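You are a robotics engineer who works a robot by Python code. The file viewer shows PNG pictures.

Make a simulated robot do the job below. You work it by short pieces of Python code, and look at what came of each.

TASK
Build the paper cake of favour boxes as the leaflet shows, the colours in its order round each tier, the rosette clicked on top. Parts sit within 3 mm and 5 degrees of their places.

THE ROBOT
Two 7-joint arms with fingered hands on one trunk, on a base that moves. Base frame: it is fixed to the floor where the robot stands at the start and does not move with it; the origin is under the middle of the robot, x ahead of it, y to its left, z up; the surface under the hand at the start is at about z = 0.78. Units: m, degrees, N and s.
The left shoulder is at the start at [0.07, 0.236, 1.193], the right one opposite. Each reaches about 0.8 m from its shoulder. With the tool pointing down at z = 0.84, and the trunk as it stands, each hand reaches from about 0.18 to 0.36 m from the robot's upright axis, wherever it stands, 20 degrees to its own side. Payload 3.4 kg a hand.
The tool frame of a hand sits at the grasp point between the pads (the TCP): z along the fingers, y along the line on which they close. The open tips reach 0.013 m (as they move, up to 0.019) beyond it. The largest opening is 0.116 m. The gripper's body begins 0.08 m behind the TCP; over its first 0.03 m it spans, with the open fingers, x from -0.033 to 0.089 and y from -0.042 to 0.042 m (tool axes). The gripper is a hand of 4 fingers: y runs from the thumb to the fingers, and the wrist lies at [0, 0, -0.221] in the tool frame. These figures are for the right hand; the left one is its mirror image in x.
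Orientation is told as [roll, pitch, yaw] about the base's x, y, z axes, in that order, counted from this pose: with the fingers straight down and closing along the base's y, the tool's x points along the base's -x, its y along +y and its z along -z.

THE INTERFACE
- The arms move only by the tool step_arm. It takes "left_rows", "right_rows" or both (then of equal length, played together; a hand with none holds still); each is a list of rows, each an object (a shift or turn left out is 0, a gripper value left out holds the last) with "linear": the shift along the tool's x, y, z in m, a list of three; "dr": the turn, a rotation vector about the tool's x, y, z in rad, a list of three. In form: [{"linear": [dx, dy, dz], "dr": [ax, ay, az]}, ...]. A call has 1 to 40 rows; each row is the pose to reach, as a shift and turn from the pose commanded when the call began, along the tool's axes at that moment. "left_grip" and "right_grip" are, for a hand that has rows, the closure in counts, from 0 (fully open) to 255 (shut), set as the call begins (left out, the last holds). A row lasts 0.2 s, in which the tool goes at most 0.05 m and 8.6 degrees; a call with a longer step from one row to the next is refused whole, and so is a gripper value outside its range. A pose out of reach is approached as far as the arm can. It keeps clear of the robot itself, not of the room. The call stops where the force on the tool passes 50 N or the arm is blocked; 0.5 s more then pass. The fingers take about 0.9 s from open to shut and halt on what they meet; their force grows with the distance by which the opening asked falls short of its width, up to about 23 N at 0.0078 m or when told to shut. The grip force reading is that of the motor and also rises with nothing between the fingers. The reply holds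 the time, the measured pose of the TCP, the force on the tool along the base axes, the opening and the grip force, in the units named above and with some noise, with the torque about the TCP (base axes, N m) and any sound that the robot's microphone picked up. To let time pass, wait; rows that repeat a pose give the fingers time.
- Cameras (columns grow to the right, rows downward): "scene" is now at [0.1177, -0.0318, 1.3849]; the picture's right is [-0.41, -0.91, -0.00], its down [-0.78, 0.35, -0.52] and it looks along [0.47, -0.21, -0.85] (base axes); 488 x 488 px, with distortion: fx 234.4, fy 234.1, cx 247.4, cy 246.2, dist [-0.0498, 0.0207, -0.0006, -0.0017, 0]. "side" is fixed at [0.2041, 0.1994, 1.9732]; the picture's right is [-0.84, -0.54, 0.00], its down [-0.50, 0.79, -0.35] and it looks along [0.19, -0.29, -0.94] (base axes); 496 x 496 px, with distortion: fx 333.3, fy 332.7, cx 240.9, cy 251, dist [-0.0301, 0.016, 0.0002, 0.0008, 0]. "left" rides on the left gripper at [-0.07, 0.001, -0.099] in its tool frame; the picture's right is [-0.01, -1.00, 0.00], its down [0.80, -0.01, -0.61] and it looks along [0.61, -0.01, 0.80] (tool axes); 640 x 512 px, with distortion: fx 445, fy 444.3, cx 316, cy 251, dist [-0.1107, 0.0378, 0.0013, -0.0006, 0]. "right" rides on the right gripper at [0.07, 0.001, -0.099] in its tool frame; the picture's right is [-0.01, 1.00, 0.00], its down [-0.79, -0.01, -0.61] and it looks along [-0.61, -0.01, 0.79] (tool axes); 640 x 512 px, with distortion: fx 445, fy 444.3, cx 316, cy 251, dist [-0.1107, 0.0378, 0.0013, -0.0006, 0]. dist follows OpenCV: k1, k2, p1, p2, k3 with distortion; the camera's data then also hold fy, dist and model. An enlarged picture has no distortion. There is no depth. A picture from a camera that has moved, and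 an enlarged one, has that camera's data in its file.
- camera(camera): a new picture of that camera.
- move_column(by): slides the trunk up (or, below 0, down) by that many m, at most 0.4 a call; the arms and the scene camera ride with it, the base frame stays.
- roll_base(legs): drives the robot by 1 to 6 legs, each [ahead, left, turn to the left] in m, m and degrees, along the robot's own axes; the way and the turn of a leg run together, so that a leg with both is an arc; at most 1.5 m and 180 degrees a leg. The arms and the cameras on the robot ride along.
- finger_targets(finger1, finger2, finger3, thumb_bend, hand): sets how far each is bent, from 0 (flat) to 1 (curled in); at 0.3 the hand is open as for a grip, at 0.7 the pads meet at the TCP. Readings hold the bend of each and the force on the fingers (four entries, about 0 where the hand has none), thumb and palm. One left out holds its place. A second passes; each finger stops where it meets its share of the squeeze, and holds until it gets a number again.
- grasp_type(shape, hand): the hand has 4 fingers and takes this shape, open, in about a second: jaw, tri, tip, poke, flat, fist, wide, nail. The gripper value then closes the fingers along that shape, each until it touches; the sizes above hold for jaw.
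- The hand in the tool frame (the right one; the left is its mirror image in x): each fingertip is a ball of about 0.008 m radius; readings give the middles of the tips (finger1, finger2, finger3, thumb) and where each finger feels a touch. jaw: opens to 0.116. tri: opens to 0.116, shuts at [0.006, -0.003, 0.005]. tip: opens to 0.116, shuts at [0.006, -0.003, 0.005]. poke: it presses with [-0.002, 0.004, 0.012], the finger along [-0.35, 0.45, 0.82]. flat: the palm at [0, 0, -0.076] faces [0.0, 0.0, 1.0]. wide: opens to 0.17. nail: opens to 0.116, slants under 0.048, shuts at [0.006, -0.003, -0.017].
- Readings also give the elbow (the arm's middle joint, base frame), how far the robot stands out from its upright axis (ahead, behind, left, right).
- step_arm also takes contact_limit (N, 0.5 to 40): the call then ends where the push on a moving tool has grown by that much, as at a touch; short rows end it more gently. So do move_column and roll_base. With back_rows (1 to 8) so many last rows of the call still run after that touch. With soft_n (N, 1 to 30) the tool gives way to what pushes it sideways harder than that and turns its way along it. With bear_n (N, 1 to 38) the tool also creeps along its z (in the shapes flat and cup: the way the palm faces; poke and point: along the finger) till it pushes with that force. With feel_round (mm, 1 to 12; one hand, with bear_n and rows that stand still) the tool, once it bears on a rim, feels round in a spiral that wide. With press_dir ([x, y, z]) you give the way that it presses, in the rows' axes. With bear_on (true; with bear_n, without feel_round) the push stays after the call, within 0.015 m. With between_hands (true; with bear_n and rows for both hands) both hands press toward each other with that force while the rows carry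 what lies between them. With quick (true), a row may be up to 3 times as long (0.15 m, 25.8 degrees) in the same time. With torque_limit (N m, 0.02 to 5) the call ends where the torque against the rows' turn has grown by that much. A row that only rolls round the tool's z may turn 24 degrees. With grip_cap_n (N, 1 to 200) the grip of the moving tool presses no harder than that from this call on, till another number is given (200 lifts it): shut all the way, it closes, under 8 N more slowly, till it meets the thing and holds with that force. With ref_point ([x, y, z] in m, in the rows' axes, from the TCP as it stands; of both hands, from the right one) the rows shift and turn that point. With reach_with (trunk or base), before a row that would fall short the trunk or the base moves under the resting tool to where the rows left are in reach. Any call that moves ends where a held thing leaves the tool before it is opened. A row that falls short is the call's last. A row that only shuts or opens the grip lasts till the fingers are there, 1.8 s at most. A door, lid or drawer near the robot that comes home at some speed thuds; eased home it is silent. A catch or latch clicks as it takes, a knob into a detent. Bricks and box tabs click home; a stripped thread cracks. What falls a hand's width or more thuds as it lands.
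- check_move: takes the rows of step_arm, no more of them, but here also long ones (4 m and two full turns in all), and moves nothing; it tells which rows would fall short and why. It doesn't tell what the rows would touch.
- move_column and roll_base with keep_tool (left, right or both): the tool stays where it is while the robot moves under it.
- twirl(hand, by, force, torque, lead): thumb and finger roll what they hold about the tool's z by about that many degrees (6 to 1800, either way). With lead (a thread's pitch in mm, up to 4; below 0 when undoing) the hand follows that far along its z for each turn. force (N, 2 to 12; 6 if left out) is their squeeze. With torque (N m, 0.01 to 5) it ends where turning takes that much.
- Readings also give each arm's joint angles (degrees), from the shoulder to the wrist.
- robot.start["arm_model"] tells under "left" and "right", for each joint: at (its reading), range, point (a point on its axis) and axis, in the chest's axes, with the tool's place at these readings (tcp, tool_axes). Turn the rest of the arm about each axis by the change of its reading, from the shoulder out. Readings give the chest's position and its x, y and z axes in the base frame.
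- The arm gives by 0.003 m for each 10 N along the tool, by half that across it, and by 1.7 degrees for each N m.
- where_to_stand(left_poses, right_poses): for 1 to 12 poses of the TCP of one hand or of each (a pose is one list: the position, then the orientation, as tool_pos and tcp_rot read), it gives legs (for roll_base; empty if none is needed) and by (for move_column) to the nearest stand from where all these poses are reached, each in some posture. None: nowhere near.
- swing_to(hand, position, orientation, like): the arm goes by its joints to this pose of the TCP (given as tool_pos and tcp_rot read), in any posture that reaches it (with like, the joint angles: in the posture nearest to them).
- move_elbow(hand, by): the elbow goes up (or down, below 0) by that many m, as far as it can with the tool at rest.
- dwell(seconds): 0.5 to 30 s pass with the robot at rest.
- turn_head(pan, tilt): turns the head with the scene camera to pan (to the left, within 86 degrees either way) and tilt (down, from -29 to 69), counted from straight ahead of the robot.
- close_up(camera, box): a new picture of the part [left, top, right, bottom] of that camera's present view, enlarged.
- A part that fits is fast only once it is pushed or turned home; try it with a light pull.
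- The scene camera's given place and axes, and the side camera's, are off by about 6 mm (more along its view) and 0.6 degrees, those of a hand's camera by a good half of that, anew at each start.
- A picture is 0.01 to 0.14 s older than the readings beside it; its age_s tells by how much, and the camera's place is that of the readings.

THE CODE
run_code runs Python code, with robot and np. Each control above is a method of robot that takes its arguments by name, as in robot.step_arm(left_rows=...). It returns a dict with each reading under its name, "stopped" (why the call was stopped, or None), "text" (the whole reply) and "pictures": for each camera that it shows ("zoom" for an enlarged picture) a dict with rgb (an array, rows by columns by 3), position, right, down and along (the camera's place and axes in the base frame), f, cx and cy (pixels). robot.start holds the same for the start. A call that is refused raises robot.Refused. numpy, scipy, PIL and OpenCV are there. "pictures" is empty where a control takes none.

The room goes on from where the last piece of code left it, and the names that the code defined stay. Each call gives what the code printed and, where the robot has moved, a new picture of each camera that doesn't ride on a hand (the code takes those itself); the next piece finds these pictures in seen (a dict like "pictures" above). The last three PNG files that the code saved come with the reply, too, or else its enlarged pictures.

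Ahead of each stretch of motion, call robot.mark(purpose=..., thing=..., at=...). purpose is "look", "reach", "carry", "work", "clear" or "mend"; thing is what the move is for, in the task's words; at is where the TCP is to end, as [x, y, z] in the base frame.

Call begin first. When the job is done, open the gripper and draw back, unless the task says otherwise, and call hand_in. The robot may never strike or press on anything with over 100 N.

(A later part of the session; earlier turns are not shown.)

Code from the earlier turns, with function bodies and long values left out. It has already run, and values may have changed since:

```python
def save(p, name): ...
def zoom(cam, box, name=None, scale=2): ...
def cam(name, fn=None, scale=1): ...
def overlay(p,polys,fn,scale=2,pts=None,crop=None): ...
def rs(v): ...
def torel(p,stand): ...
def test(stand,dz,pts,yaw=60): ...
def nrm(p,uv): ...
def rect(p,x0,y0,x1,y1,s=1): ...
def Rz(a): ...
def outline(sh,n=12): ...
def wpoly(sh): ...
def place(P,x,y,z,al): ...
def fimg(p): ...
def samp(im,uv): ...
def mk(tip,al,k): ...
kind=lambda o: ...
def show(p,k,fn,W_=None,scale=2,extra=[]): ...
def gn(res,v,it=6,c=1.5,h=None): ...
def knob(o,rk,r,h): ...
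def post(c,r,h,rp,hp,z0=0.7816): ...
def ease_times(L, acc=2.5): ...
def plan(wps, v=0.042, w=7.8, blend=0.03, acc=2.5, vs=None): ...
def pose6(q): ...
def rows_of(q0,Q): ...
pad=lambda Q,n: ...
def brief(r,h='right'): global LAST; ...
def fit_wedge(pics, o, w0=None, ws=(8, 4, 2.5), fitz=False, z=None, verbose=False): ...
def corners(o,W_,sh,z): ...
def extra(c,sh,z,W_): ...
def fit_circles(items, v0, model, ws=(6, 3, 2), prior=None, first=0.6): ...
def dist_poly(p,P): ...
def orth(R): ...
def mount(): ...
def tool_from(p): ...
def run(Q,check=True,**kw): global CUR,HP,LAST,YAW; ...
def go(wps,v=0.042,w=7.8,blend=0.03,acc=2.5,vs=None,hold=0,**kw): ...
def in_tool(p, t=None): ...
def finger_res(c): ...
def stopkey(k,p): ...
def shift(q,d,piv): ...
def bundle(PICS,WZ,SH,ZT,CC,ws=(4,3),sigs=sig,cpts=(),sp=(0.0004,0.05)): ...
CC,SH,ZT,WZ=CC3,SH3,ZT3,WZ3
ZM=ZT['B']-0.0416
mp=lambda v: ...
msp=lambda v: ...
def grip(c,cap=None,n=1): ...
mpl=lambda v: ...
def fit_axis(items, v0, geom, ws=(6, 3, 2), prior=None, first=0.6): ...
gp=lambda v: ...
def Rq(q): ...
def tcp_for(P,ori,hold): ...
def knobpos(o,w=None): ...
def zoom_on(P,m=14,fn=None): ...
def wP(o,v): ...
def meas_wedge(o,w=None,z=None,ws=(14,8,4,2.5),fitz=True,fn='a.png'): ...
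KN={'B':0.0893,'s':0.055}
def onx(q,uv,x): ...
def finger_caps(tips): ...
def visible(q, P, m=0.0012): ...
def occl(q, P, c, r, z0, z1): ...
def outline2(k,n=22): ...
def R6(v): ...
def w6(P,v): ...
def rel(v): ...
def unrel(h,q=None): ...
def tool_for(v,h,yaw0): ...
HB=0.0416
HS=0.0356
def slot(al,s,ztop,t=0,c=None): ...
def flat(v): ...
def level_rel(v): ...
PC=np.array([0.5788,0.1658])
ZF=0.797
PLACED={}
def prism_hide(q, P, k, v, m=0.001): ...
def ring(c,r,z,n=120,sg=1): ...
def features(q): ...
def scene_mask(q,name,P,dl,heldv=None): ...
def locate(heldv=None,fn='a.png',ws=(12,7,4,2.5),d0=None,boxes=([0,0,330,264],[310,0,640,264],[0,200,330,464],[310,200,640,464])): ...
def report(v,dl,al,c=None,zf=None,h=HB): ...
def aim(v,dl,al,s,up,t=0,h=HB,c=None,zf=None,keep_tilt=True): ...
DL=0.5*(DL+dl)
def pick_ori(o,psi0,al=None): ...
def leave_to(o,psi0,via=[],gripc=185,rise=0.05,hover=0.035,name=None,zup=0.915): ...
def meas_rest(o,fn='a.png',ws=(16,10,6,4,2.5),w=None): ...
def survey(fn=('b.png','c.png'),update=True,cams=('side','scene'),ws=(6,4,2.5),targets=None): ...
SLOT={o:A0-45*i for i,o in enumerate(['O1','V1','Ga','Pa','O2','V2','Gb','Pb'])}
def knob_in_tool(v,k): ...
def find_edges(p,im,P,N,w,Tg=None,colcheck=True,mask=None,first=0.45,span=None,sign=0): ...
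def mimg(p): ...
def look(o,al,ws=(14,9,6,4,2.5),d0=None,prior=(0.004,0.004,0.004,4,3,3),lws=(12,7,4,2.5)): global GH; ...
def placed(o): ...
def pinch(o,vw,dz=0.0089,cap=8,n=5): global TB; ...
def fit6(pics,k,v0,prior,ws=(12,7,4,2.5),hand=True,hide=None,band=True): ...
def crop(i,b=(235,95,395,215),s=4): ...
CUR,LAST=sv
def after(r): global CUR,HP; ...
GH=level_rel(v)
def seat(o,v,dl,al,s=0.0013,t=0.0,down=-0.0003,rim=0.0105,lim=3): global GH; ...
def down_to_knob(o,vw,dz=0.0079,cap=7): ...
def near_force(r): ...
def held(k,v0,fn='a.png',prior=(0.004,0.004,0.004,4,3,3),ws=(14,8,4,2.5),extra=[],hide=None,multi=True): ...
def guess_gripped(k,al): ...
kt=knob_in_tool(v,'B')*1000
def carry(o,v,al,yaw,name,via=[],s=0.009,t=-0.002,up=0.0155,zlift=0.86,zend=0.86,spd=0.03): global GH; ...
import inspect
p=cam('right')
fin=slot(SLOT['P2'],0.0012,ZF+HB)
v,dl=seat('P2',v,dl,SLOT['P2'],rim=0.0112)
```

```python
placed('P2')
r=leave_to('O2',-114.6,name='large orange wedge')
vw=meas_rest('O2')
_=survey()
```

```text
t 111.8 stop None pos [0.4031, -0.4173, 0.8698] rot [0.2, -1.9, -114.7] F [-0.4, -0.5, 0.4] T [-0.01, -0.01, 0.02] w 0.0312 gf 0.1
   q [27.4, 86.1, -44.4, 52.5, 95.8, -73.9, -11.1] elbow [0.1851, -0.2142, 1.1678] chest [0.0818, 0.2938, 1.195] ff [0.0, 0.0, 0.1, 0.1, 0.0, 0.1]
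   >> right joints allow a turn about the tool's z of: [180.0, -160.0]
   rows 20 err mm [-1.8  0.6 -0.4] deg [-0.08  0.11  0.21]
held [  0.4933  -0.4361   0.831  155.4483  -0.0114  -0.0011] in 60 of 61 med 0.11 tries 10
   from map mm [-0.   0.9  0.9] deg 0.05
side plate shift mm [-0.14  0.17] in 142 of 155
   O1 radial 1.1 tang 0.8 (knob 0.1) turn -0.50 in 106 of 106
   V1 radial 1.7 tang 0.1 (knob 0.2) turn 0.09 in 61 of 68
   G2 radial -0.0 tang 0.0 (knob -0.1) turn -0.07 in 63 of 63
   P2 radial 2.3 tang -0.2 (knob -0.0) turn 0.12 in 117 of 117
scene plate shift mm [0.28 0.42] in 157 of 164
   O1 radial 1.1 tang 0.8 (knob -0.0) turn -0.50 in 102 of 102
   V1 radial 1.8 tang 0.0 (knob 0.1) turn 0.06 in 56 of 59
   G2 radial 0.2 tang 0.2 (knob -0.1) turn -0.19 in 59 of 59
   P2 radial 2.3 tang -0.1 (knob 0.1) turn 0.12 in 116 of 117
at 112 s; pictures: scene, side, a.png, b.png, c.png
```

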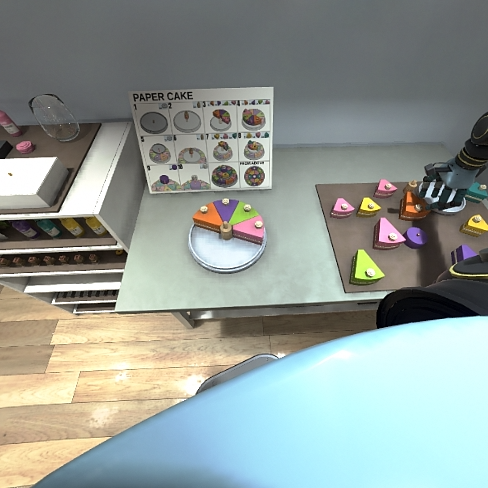

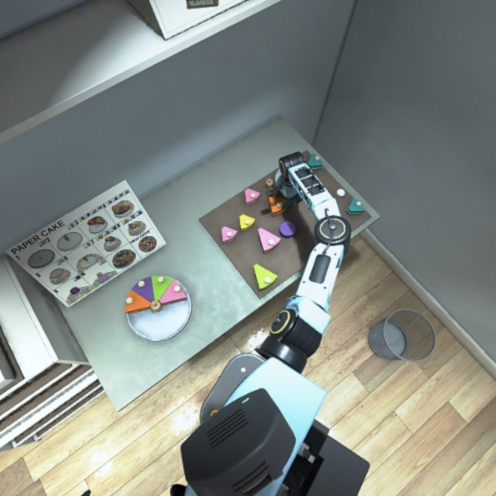

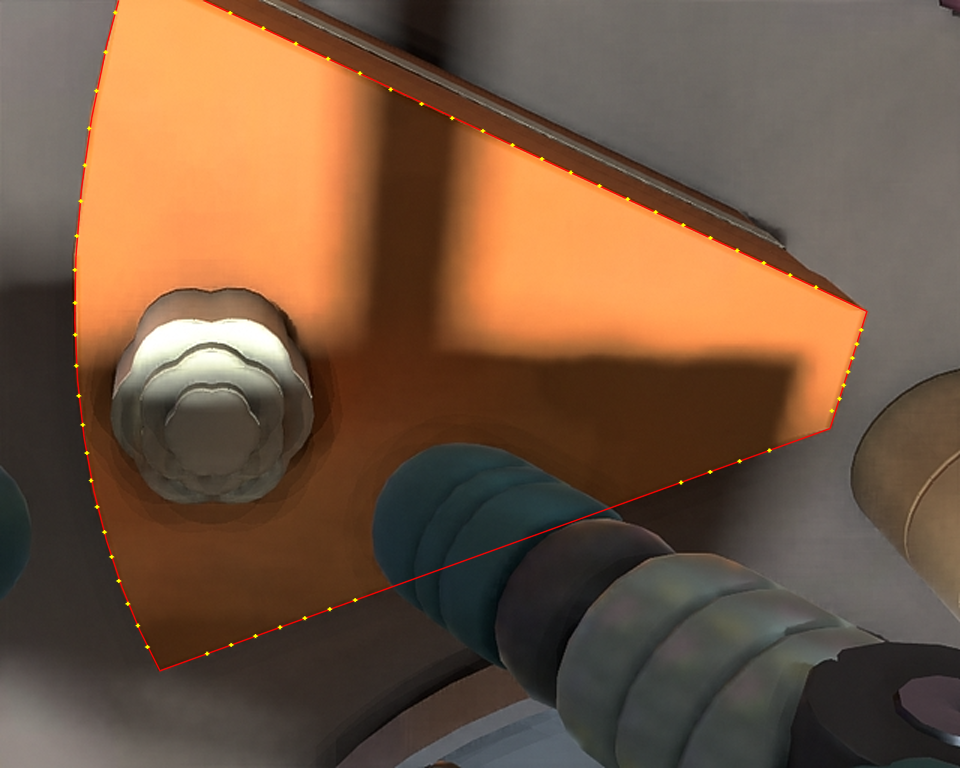

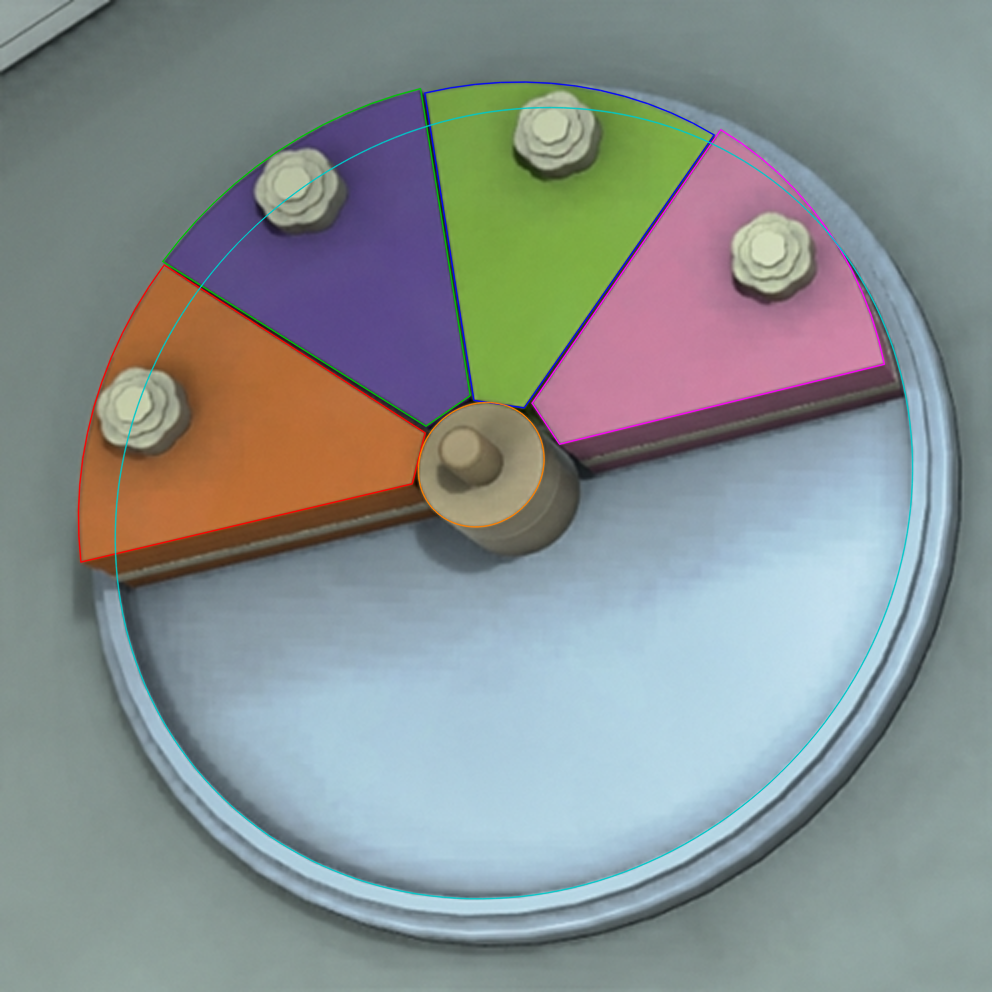

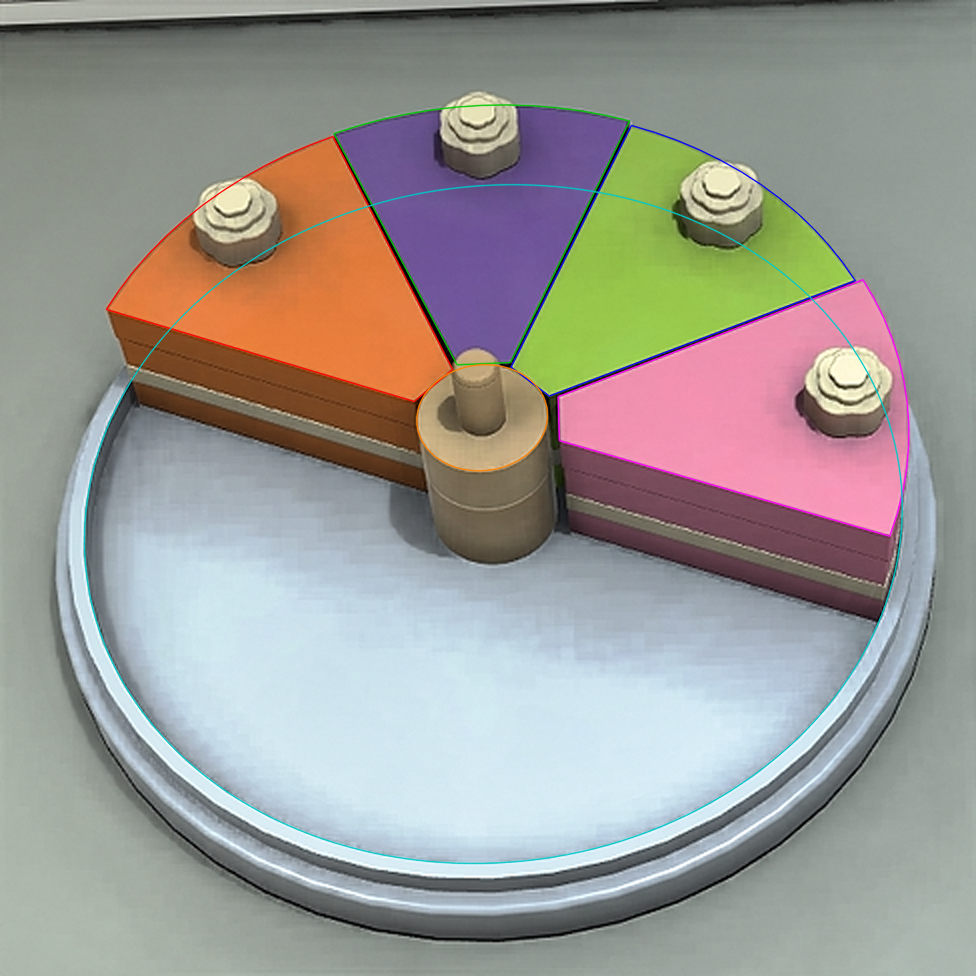

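```python
v,e=down_to_knob('O2',vw,dz=0.0079,cap=8)
```

```text
t 113.0 stop None pos [0.4057, -0.4166, 0.8442] rot [0.2, -1.8, -114.7] F [1.2, -0.1, 1.3] T [-0.01, -0.03, 0.01] w 0.0312 gf 0.1
   q [27.5, 82.1, -44.4, 48.7, 94.0, -72.2, -12.3] elbow [0.1939, -0.212, 1.1533] chest [0.0816, 0.294, 1.1951] ff [1.8, 0.0, 0.1, 0.0, 0.0, 0.0]
   >> right joints allow a turn about the tool's z of: [180.0, -160.0]
    right_touch: [[0.0233, 0.0259, 0.0134], -, -, -]
   rows 5 err mm [ 0.9 -0.3 -0.1] deg [-0.14  0.19  0.3 ]
held [  0.4942  -0.4366   0.8308 155.4441  -0.0485   0.0346] in 102 of 103 med 0.13 tries 1
   tips from knob foot mm (across, along, up) [-0.2  0.1  8.2]
at 113 s; pictures: scene, side, a.png
```

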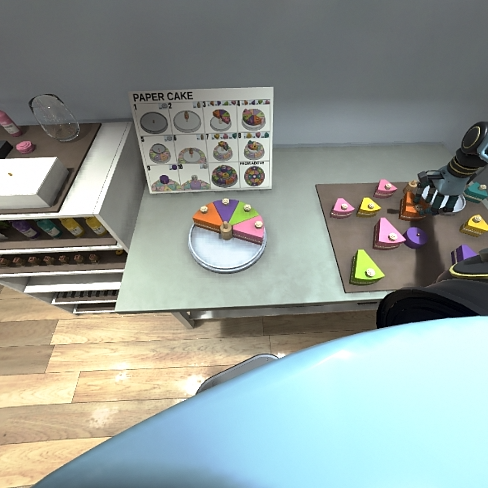

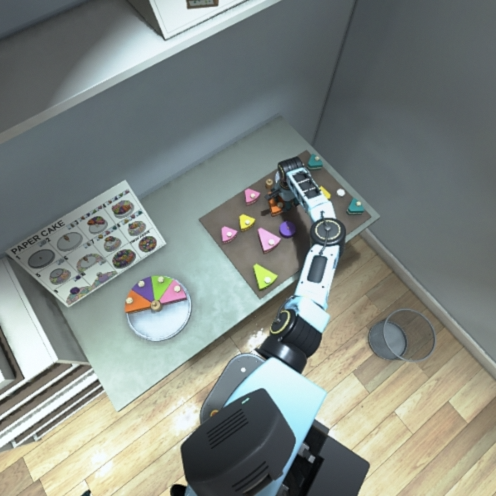

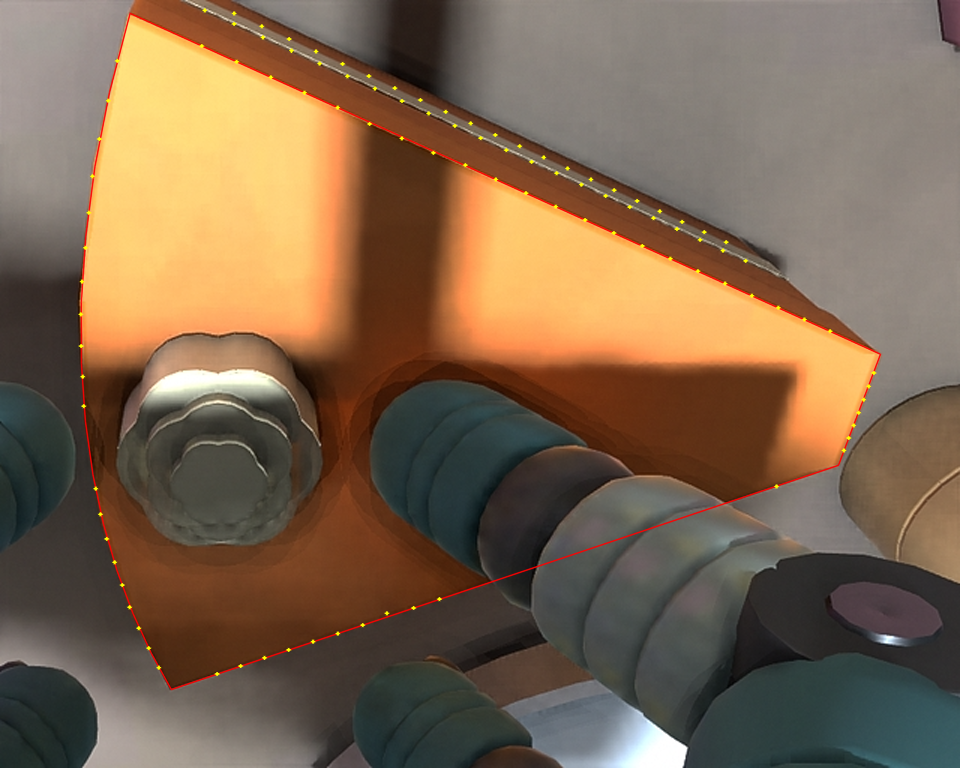

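```python
r=grip(255,8,4)
if near_force(r)<5: r=grip(255,8,2)
v=held('B',guess_gripped('B',v[3]),'a.png',ws=(10,6,4,2.5)); print('knob in tool',np.round(knob_in_tool(v,'B')*1000,1),near_force(r))
```

```text
t 114.7 stop None pos [0.4057, -0.4165, 0.844] rot [0.2, -1.8, -114.7] F [-0.1, 0.2, 2.1] T [0.04, -0.04, 0.0] w 0.012 gf 2.8
   q [27.5, 82.1, -44.5, 48.7, 94.0, -72.2, -12.3] elbow [0.1939, -0.212, 1.1533] chest [0.0816, 0.2941, 1.195] ff [2.8, 0.1, 0.0, 0.1, 0.4, 0.0]
   >> right joints allow a turn about the tool's z of: [180.0, -160.0]
    right_touch: [[0.0215, 0.0154, 0.0107], -, -, [0.018, -0.0119, 0.0052]]
   tips [[0.0197, 0.0161, 0.0045], [-0.019, 0.0061, 0.0052], [-0.0191, -0.0093, 0.0061], [0.0186, -0.0193, 0.0053]]
t 115.4 stop None pos [0.4057, -0.4159, 0.8446] rot [0.2, -1.9, -114.7] F [0.5, -1.0, 0.7] T [0.01, -0.05, 0.01] w 0.0127 gf 8.3
   q [27.4, 82.1, -44.5, 48.7, 94.1, -72.1, -12.3] elbow [0.1939, -0.212, 1.1533] chest [0.0817, 0.294, 1.195] ff [8.3, 0.0, 0.1, 0.0, 7.2, 0.0]
   >> right joints allow a turn about the tool's z of: [180.0, -160.0]
    right_touch: [[0.0199, 0.0116, 0.0055], -, -, [0.018, -0.0124, 0.004]]
   tips [[0.0185, 0.0153, 0.0038], [-0.0187, 0.0042, 0.0042], [-0.019, -0.0079, 0.0035], [0.0188, -0.0169, 0.004]]
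held [  0.4927  -0.4359   0.8297 155.6074   0.0964  -0.0405] in 85 of 87 med 0.15 tries 1
knob in tool [19.  -1.3 12.5] 7.2
at 115 s; pictures: scene, side, a.png
```

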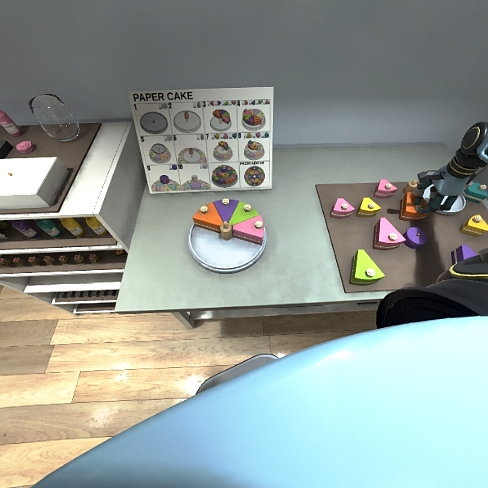

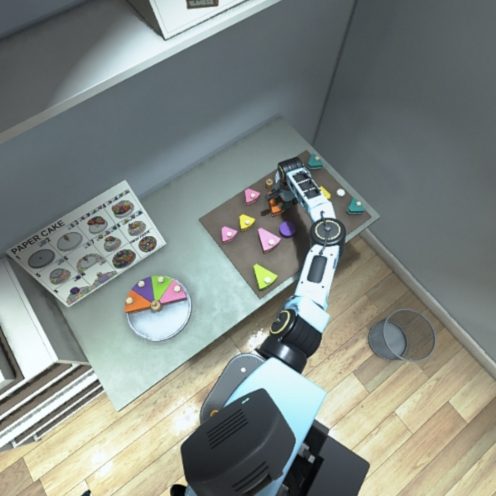

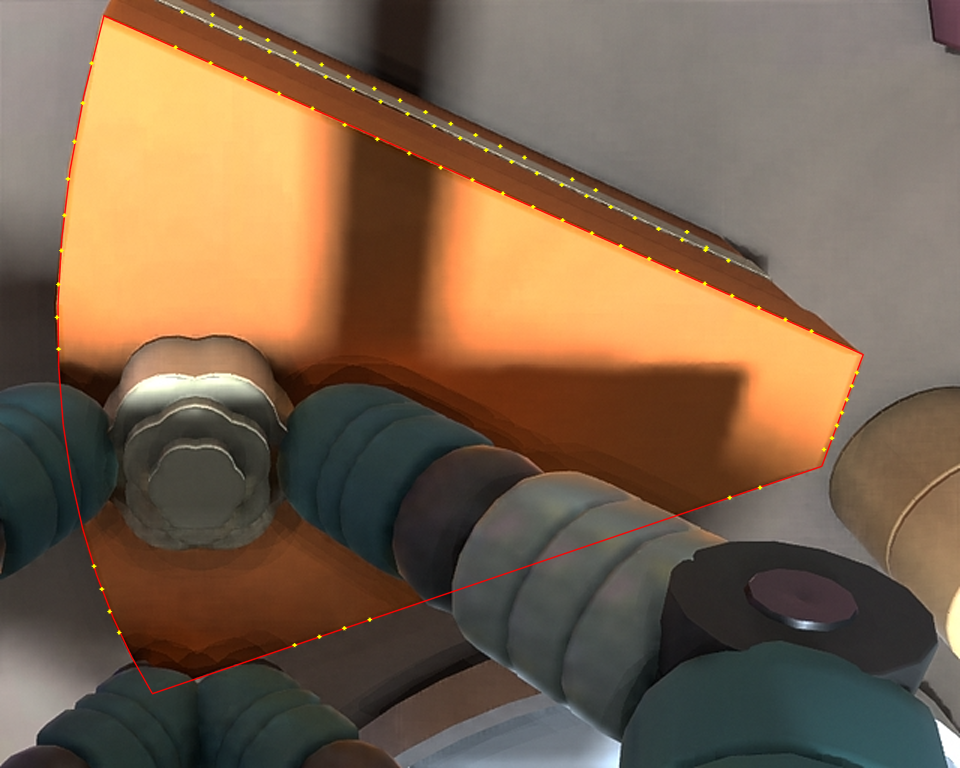

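```python
v,dl=carry('O2',v,SLOT['O2'],-66,'large orange wedge',zlift=0.865,zend=0.872,up=0.018,t=-0.003,spd=0.028)
```

```text
t 122.4 stop None pos [0.4964, 0.1112, 0.8664] rot [-0.1, -1.7, -66.5] F [-0.2, 0.4, 0.3] T [-0.05, -0.05, 0.01] w 0.0136 gf 3.9
   q [45.8, 46.5, -59.3, 113.6, 60.3, -98.4, 33.2] elbow [0.3064, -0.1258, 1.0646] chest [0.0813, 0.2954, 1.1981] ff [3.6, 0.0, 0.0, 0.0, 3.6, 0.0]
   >> right joints allow a turn about the tool's z of: [150.0, -210.0]
    right_touch: [[0.018, 0.0093, 0.0039], -, -, [0.0188, -0.0126, 0.0051]]
   rows 30 err mm [-0.8  0.  -1.2] deg [-0.05 -0.21  0.23]
held [   0.5694    0.1648    0.8532 -155.4458   -0.2825   -1.0315] in 88 of 91 med 0.06 tries 1
   turned in the pinch [-0.05 -0.83  0.51] knob [18.7 -1.5 12.7]
map->hand mm [1.31 0.57 0.04] deg [ 0.02 -0.06  0.05] sd [0.25 0.16 0.3 ] {'post top': [24, 28], 'post foot': [12, 12], 'V1': [7, 7], 'G2': [8, 8], 'P2': [7, 7]}
apex radial 10.5 tang -2.9 up 14.6 mm; turn 0.45 deg; tilt [-0.28 -1.03]
at 122 s; pictures: scene, side, b.png, a.png
```

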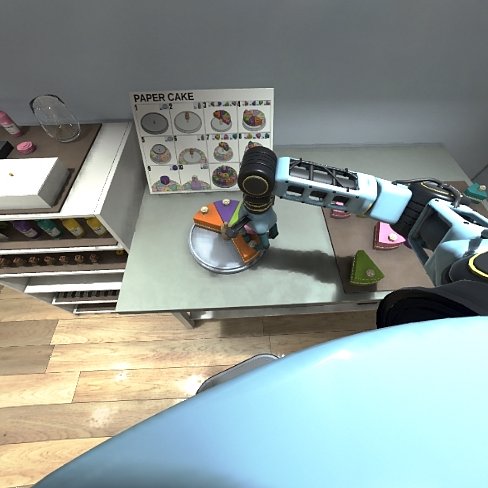

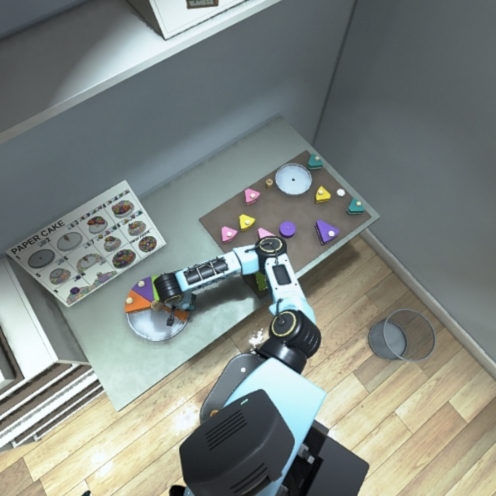

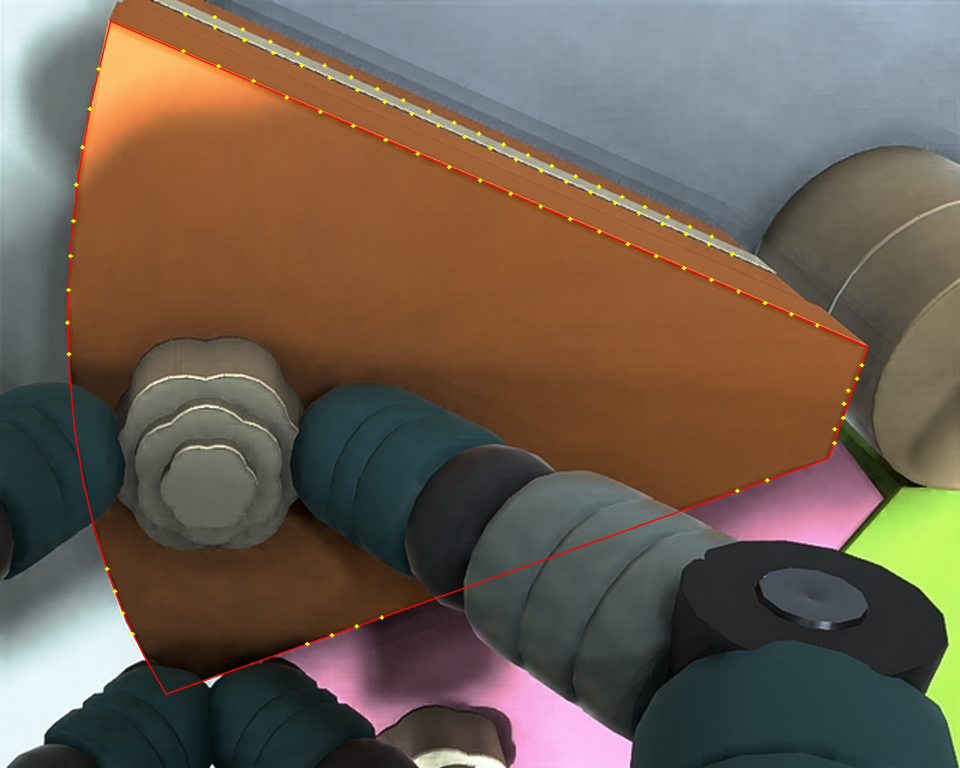

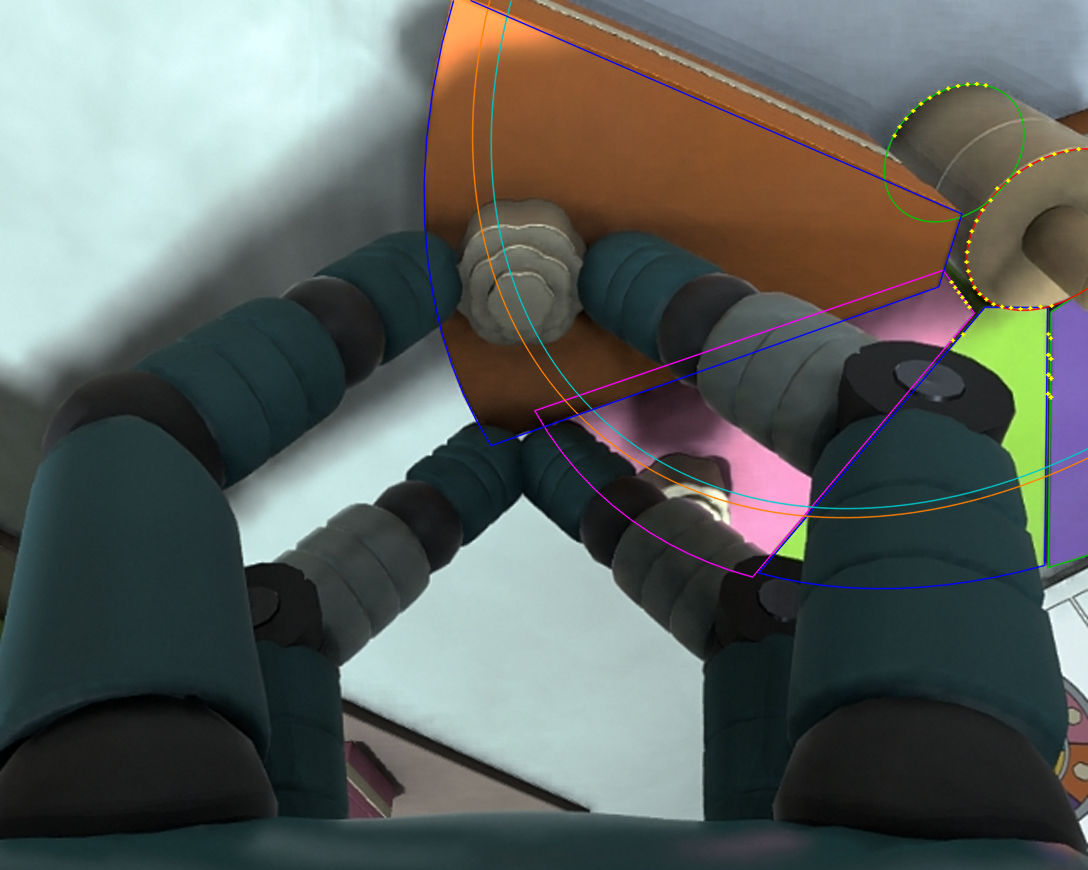

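```python
v,dl=seat('O2',v,dl,SLOT['O2'],s=0.0009,t=0.0002,down=-0.0008)
```

```text
t 124.4 stop None pos [0.5066, 0.1116, 0.8513] rot [0.8, -2.1, -66.4] F [-0.2, 0.0, 1.9] T [0.01, 0.0, 0.0] w 0.0137 gf 4.1
   q [45.0, 45.4, -60.3, 110.9, 57.9, -95.9, 31.9] elbow [0.3056, -0.1166, 1.0587] chest [0.0811, 0.2954, 1.1981] ff [4.8, 0.0, 0.0, 0.0, 3.9, 0.1]
   >> right joints allow a turn about the tool's z of: [160.0, -210.0]
    right_touch: [[0.0194, 0.0107, 0.0061], -, -, [0.0177, -0.0124, 0.0047]]
   rows 8 err mm [ 0.3 -0.2  1. ] deg [ 0.49 -0.19 -0.09]
held [   0.579     0.1665    0.8391 -155.2782   -0.3633   -0.0236] in 91 of 91 med 0.04 tries 1
   turned in the pinch [-0.45  0.17  0.14] knob [18.7 -1.6 12.4]
map->hand mm [1.68 1.02 0.26] deg [-0.01 -0.06  0.03] sd [0.12 0.11 0.11] {'rim out': [7, 7], 'post top': [27, 27], 'post foot': [11, 11], 'V1': [6, 6], 'G2': [6, 6], 'P2': [10, 10]}
apex radial 1.5 tang -0.3 up 0.2 mm; turn 0.62 deg; tilt [-0.36 -0.02]
at 124 s; pictures: scene, side, b.png, a.png
```

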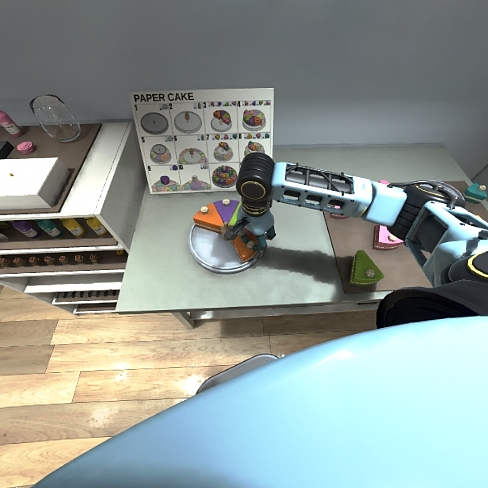

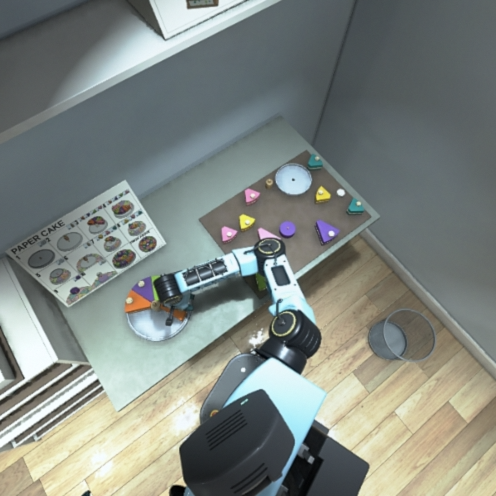

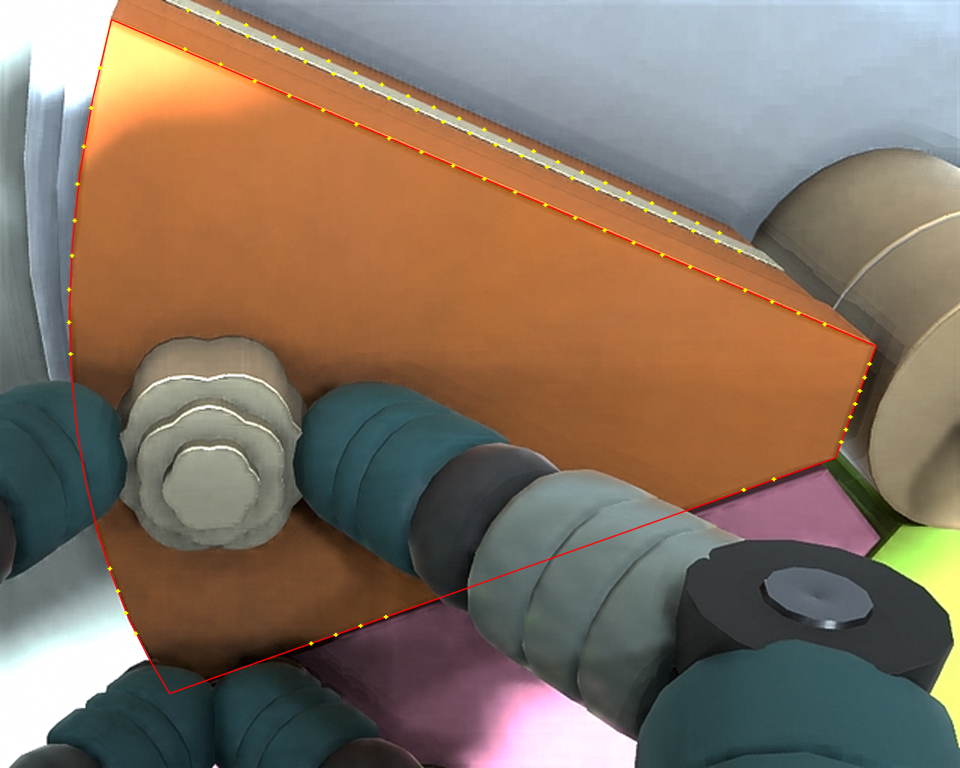

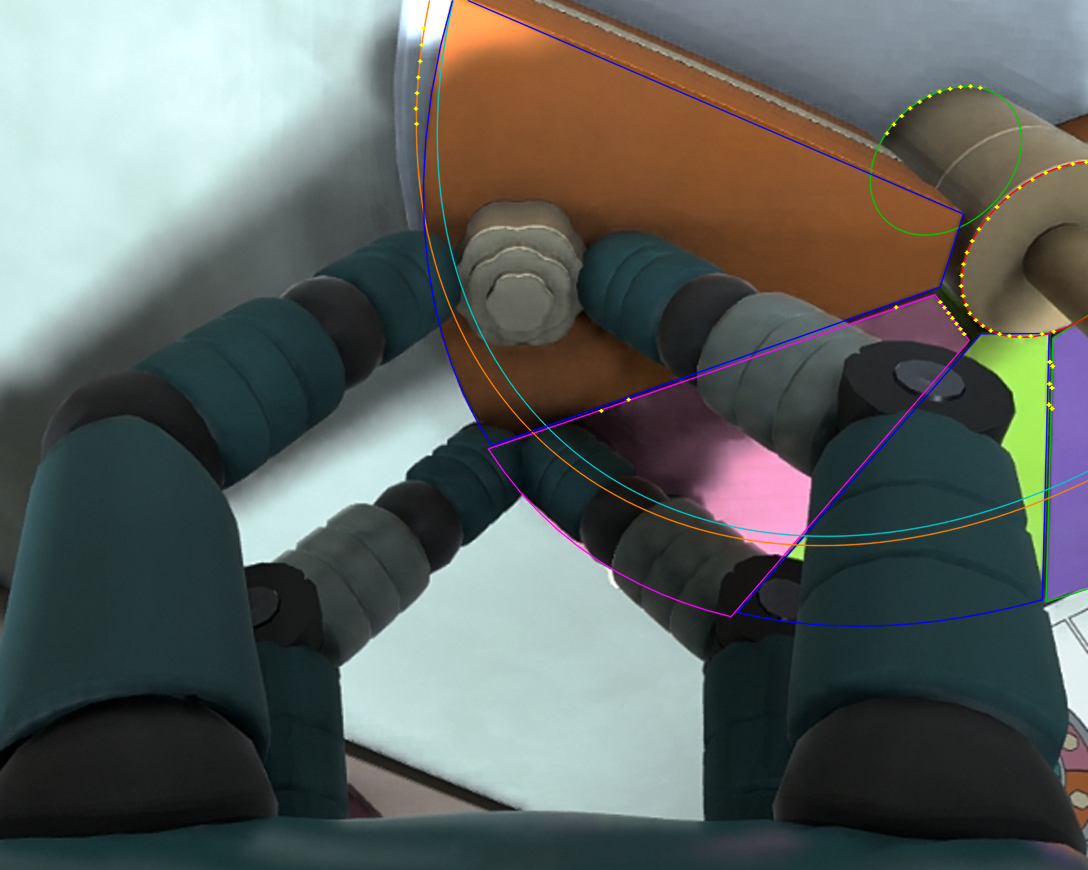

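```python
placed('O2')
r=leave_to('V2',-111,name='large purple wedge')
vw=meas_rest('V2')
_=survey(fn=('b.png',None))
```

```text
t 130.6 stop None pos [0.1814, -0.4138, 0.8697] rot [0.5, -2.2, -111.4] F [-0.5, -0.6, -0.1] T [0.03, -0.01, 0.03] w 0.0316 gf 0.0
   q [50.1, 120.5, -100.9, 80.8, 121.7, -49.6, -31.4] elbow [0.0581, -0.1925, 1.2704] chest [0.08, 0.2954, 1.1986] ff [0.0, 0.0, 0.0, 0.0, 0.0, 0.0]
   >> right joints allow a turn about the tool's z of: [220.0, -140.0]
   rows 22 err mm [-3.3  1.7 -1.8] deg [-0.22  0.45 -0.11]
held [  0.2745  -0.4281   0.8302 158.9255  -0.1209   0.1435] in 52 of 60 med 0.65 tries 10
   from map mm [0.2 1.  0.1] deg 0.08
side plate shift mm [-0.23  0.12] in 115 of 150
   O1 radial 1.2 tang 0.9 (knob 0.1) turn -0.50 in 106 of 106
   V1 radial 1.7 tang 0.1 (knob 0.3) turn 0.10 in 64 of 68
   G2 radial -0.0 tang 0.1 (knob 0.0) turn -0.07 in 63 of 63
   P2 radial 2.2 tang -0.1 (knob 0.1) turn 0.17 in 73 of 73
   O2 radial 0.7 tang -0.3 (knob 0.7) turn 0.64 in 115 of 115
scene plate shift mm [0.25 0.45] in 141 of 156
   O1 radial 1.1 tang 0.7 (knob -0.1) turn -0.48 in 102 of 102
   V1 radial 1.8 tang -0.0 (knob 0.1) turn 0.08 in 55 of 59
   G2 radial 0.2 tang 0.1 (knob -0.1) turn -0.12 in 59 of 59
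   P2 radial 2.4 tang -0.0 (knob 0.2) turn 0.17 in 73 of 73
   O2 radial 0.8 tang -0.2 (knob 0.8) turn 0.64 in 161 of 161
at 131 s; pictures: scene, side, a.png, b.png
```

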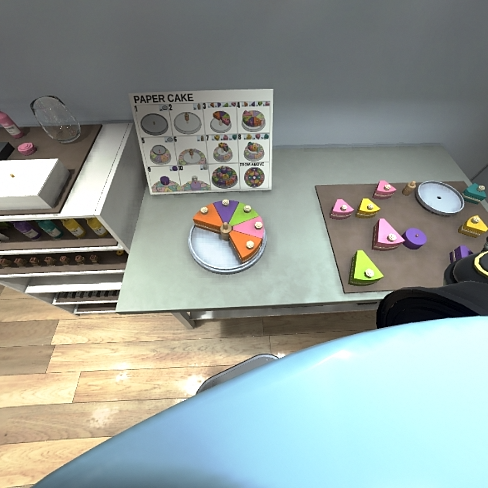

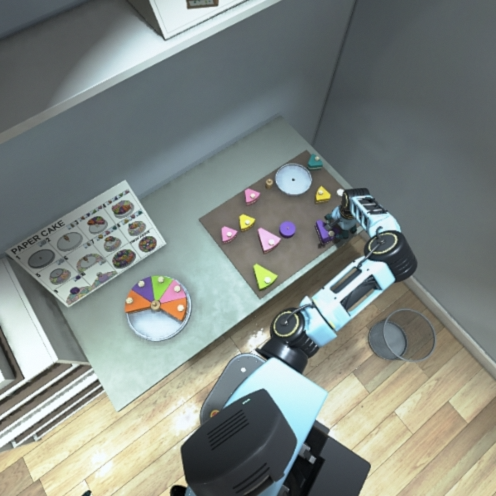

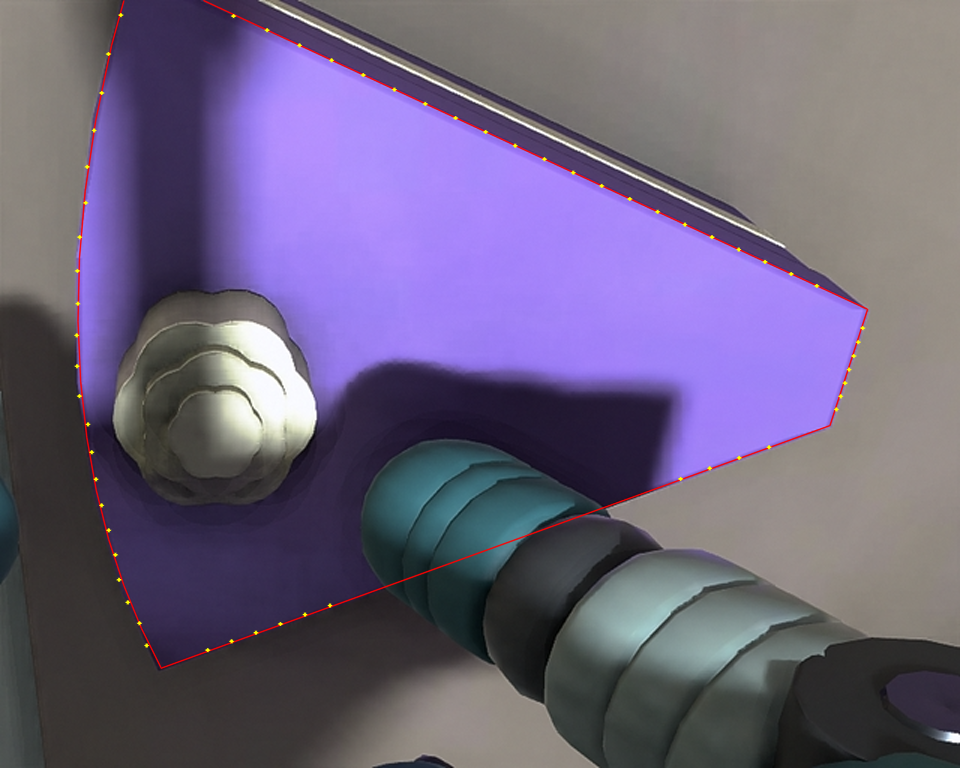

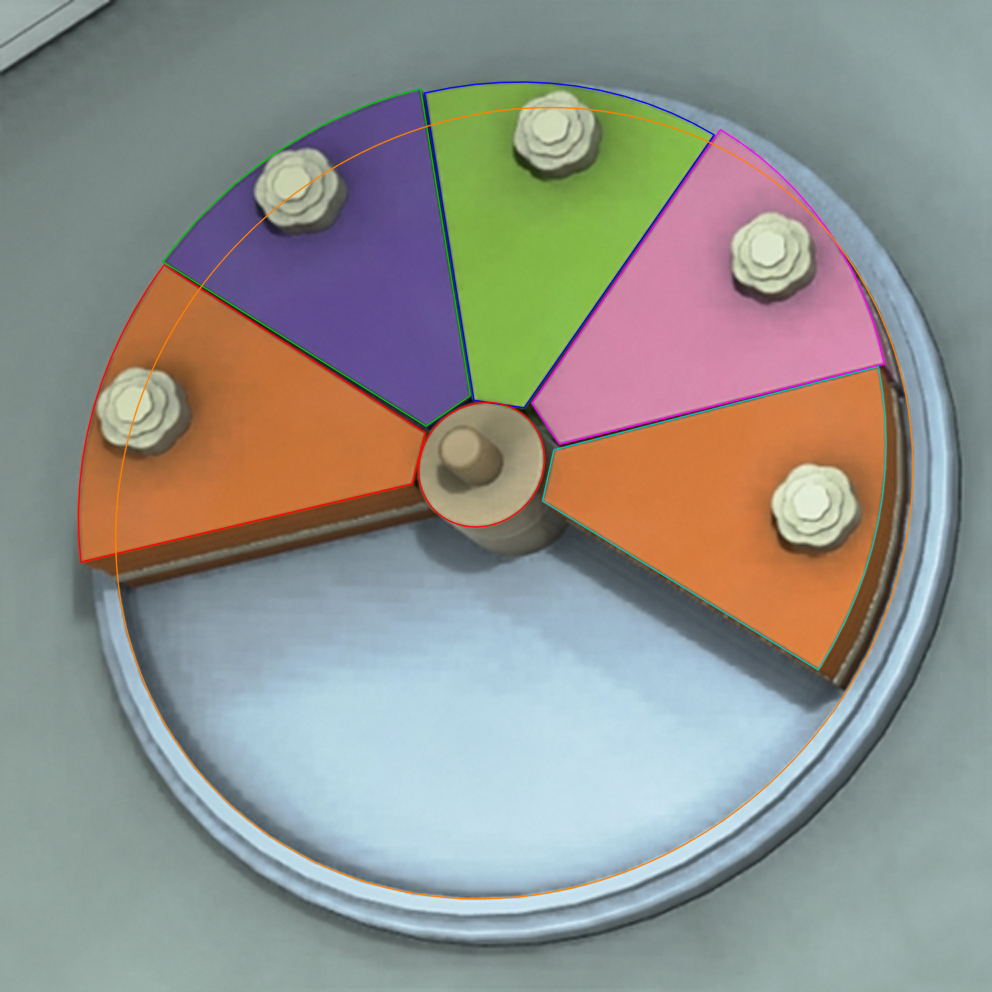

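```python
vw=meas_rest('V2',w=flat(vw),ws=(6,4,2.5))
v,e=down_to_knob('V2',vw,dz=0.0079,cap=8)
```

```text
held [  0.2745  -0.4281   0.8303 158.901   -0.1162   0.1294] in 56 of 60 med 0.49 tries 10
   from map mm [-0.   0.   0.2] deg -0.02
t 132.1 stop None pos [0.1851, -0.4137, 0.8436] rot [0.0, -2.0, -111.3] F [0.1, -0.8, 0.8] T [-0.01, -0.06, -0.04] w 0.0316 gf 0.0
   q [51.1, 116.5, -104.3, 77.9, 122.6, -47.5, -31.6] elbow [0.069, -0.1977, 1.2571] chest [0.0799, 0.2956, 1.1986] ff [1.7, 0.0, 0.0, 0.1, 0.1, 0.0]
   >> right joints allow a turn about the tool's z of: [220.0, -140.0]
    right_touch: [[0.0237, 0.0268, 0.0142], -, -, -]
   rows 5 err mm [-0.6 -1.6 -0.6] deg [-0.23 -0.07 -0.02]
held [  0.2742  -0.4293   0.829  159.1296   0.0402   0.0363] in 96 of 103 med 0.18 tries 10
   tips from knob foot mm (across, along, up) [ 0.1 -0.1  8.5]
at 132 s; pictures: scene, side, a.png
```

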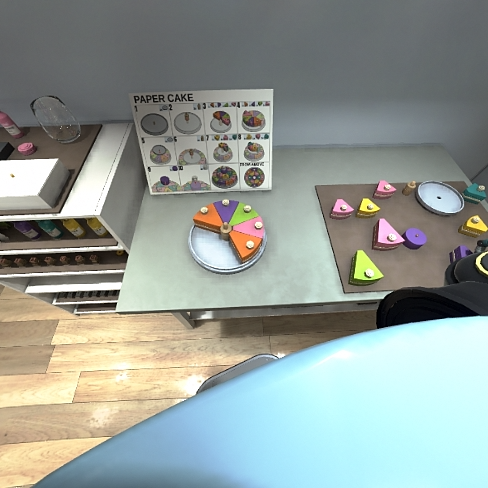

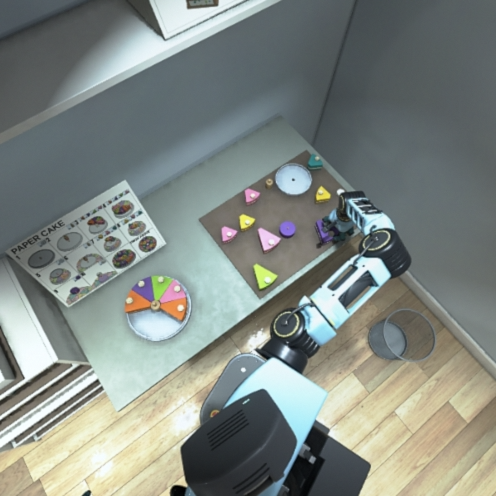

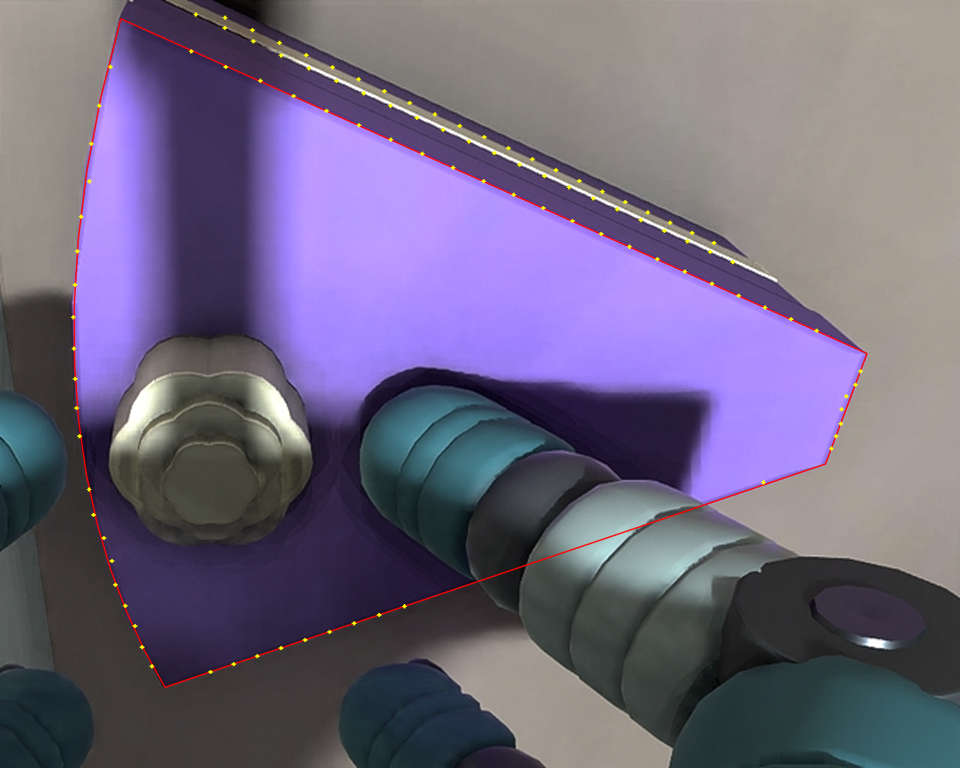

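```python
def pinch(o,v,cap=8,n=4):
    k=kind(o); r=grip(255,cap,n)
    if near_force(r)<0.62*cap: r=grip(255,cap,2)
    v=held(k,guess_gripped(k,v[3]),'a.png',ws=(10,6,4,2.5)); print('knob in tool',np.round(knob_in_tool(v,k)*1000,1),near_force(r)); return v,r
v,r=pinch('V2',v)
```

```text
t 133.7 stop None pos [0.1854, -0.4134, 0.8432] rot [-0.1, -2.0, -111.3] F [-0.6, -0.1, 0.5] T [-0.01, -0.04, 0.0] w 0.0129 gf 8.1
   q [51.1, 116.5, -104.3, 77.9, 122.6, -47.5, -31.6] elbow [0.069, -0.1977, 1.2571] chest [0.0801, 0.2955, 1.1986] ff [3.0, 0.1, 0.1, 0.0, 2.4, 0.1]
   >> right joints allow a turn about the tool's z of: [220.0, -140.0]
    right_touch: [[0.0204, 0.011, 0.0069], -, -, [0.0192, -0.0136, 0.0042]]
   tips [[0.0187, 0.0154, 0.0041], [-0.0186, 0.0066, 0.0042], [-0.0189, -0.0063, 0.0042], [0.0193, -0.0189, 0.0046]]
t 134.3 stop None pos [0.1846, -0.4142, 0.8449] rot [0.0, -2.0, -111.3] F [-0.7, 1.0, 1.1] T [-0.04, -0.03, 0.01] w 0.0134 gf 8.0
   q [51.1, 116.5, -104.3, 77.9, 122.5, -47.4, -31.6] elbow [0.069, -0.1977, 1.2571] chest [0.08, 0.2954, 1.1986] ff [8.2, 0.0, 0.0, 0.0, 7.2, 0.0]
   >> right joints allow a turn about the tool's z of: [220.0, -140.0]
    right_touch: [[0.0199, 0.0103, 0.0061], -, -, [0.0183, -0.0131, 0.0039]]
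   tips [[0.0187, 0.0145, 0.0037], [-0.0184, 0.0056, 0.0036], [-0.0195, -0.0058, 0.0038], [0.0196, -0.0185, 0.0039]]
held [  0.2732  -0.4265   0.8292 159.8709   1.3464   0.3083] in 81 of 89 med 0.49 tries 10
knob in tool [18.9 -2.  14.2] 7.2
at 134 s; pictures: scene, side, a.png
```

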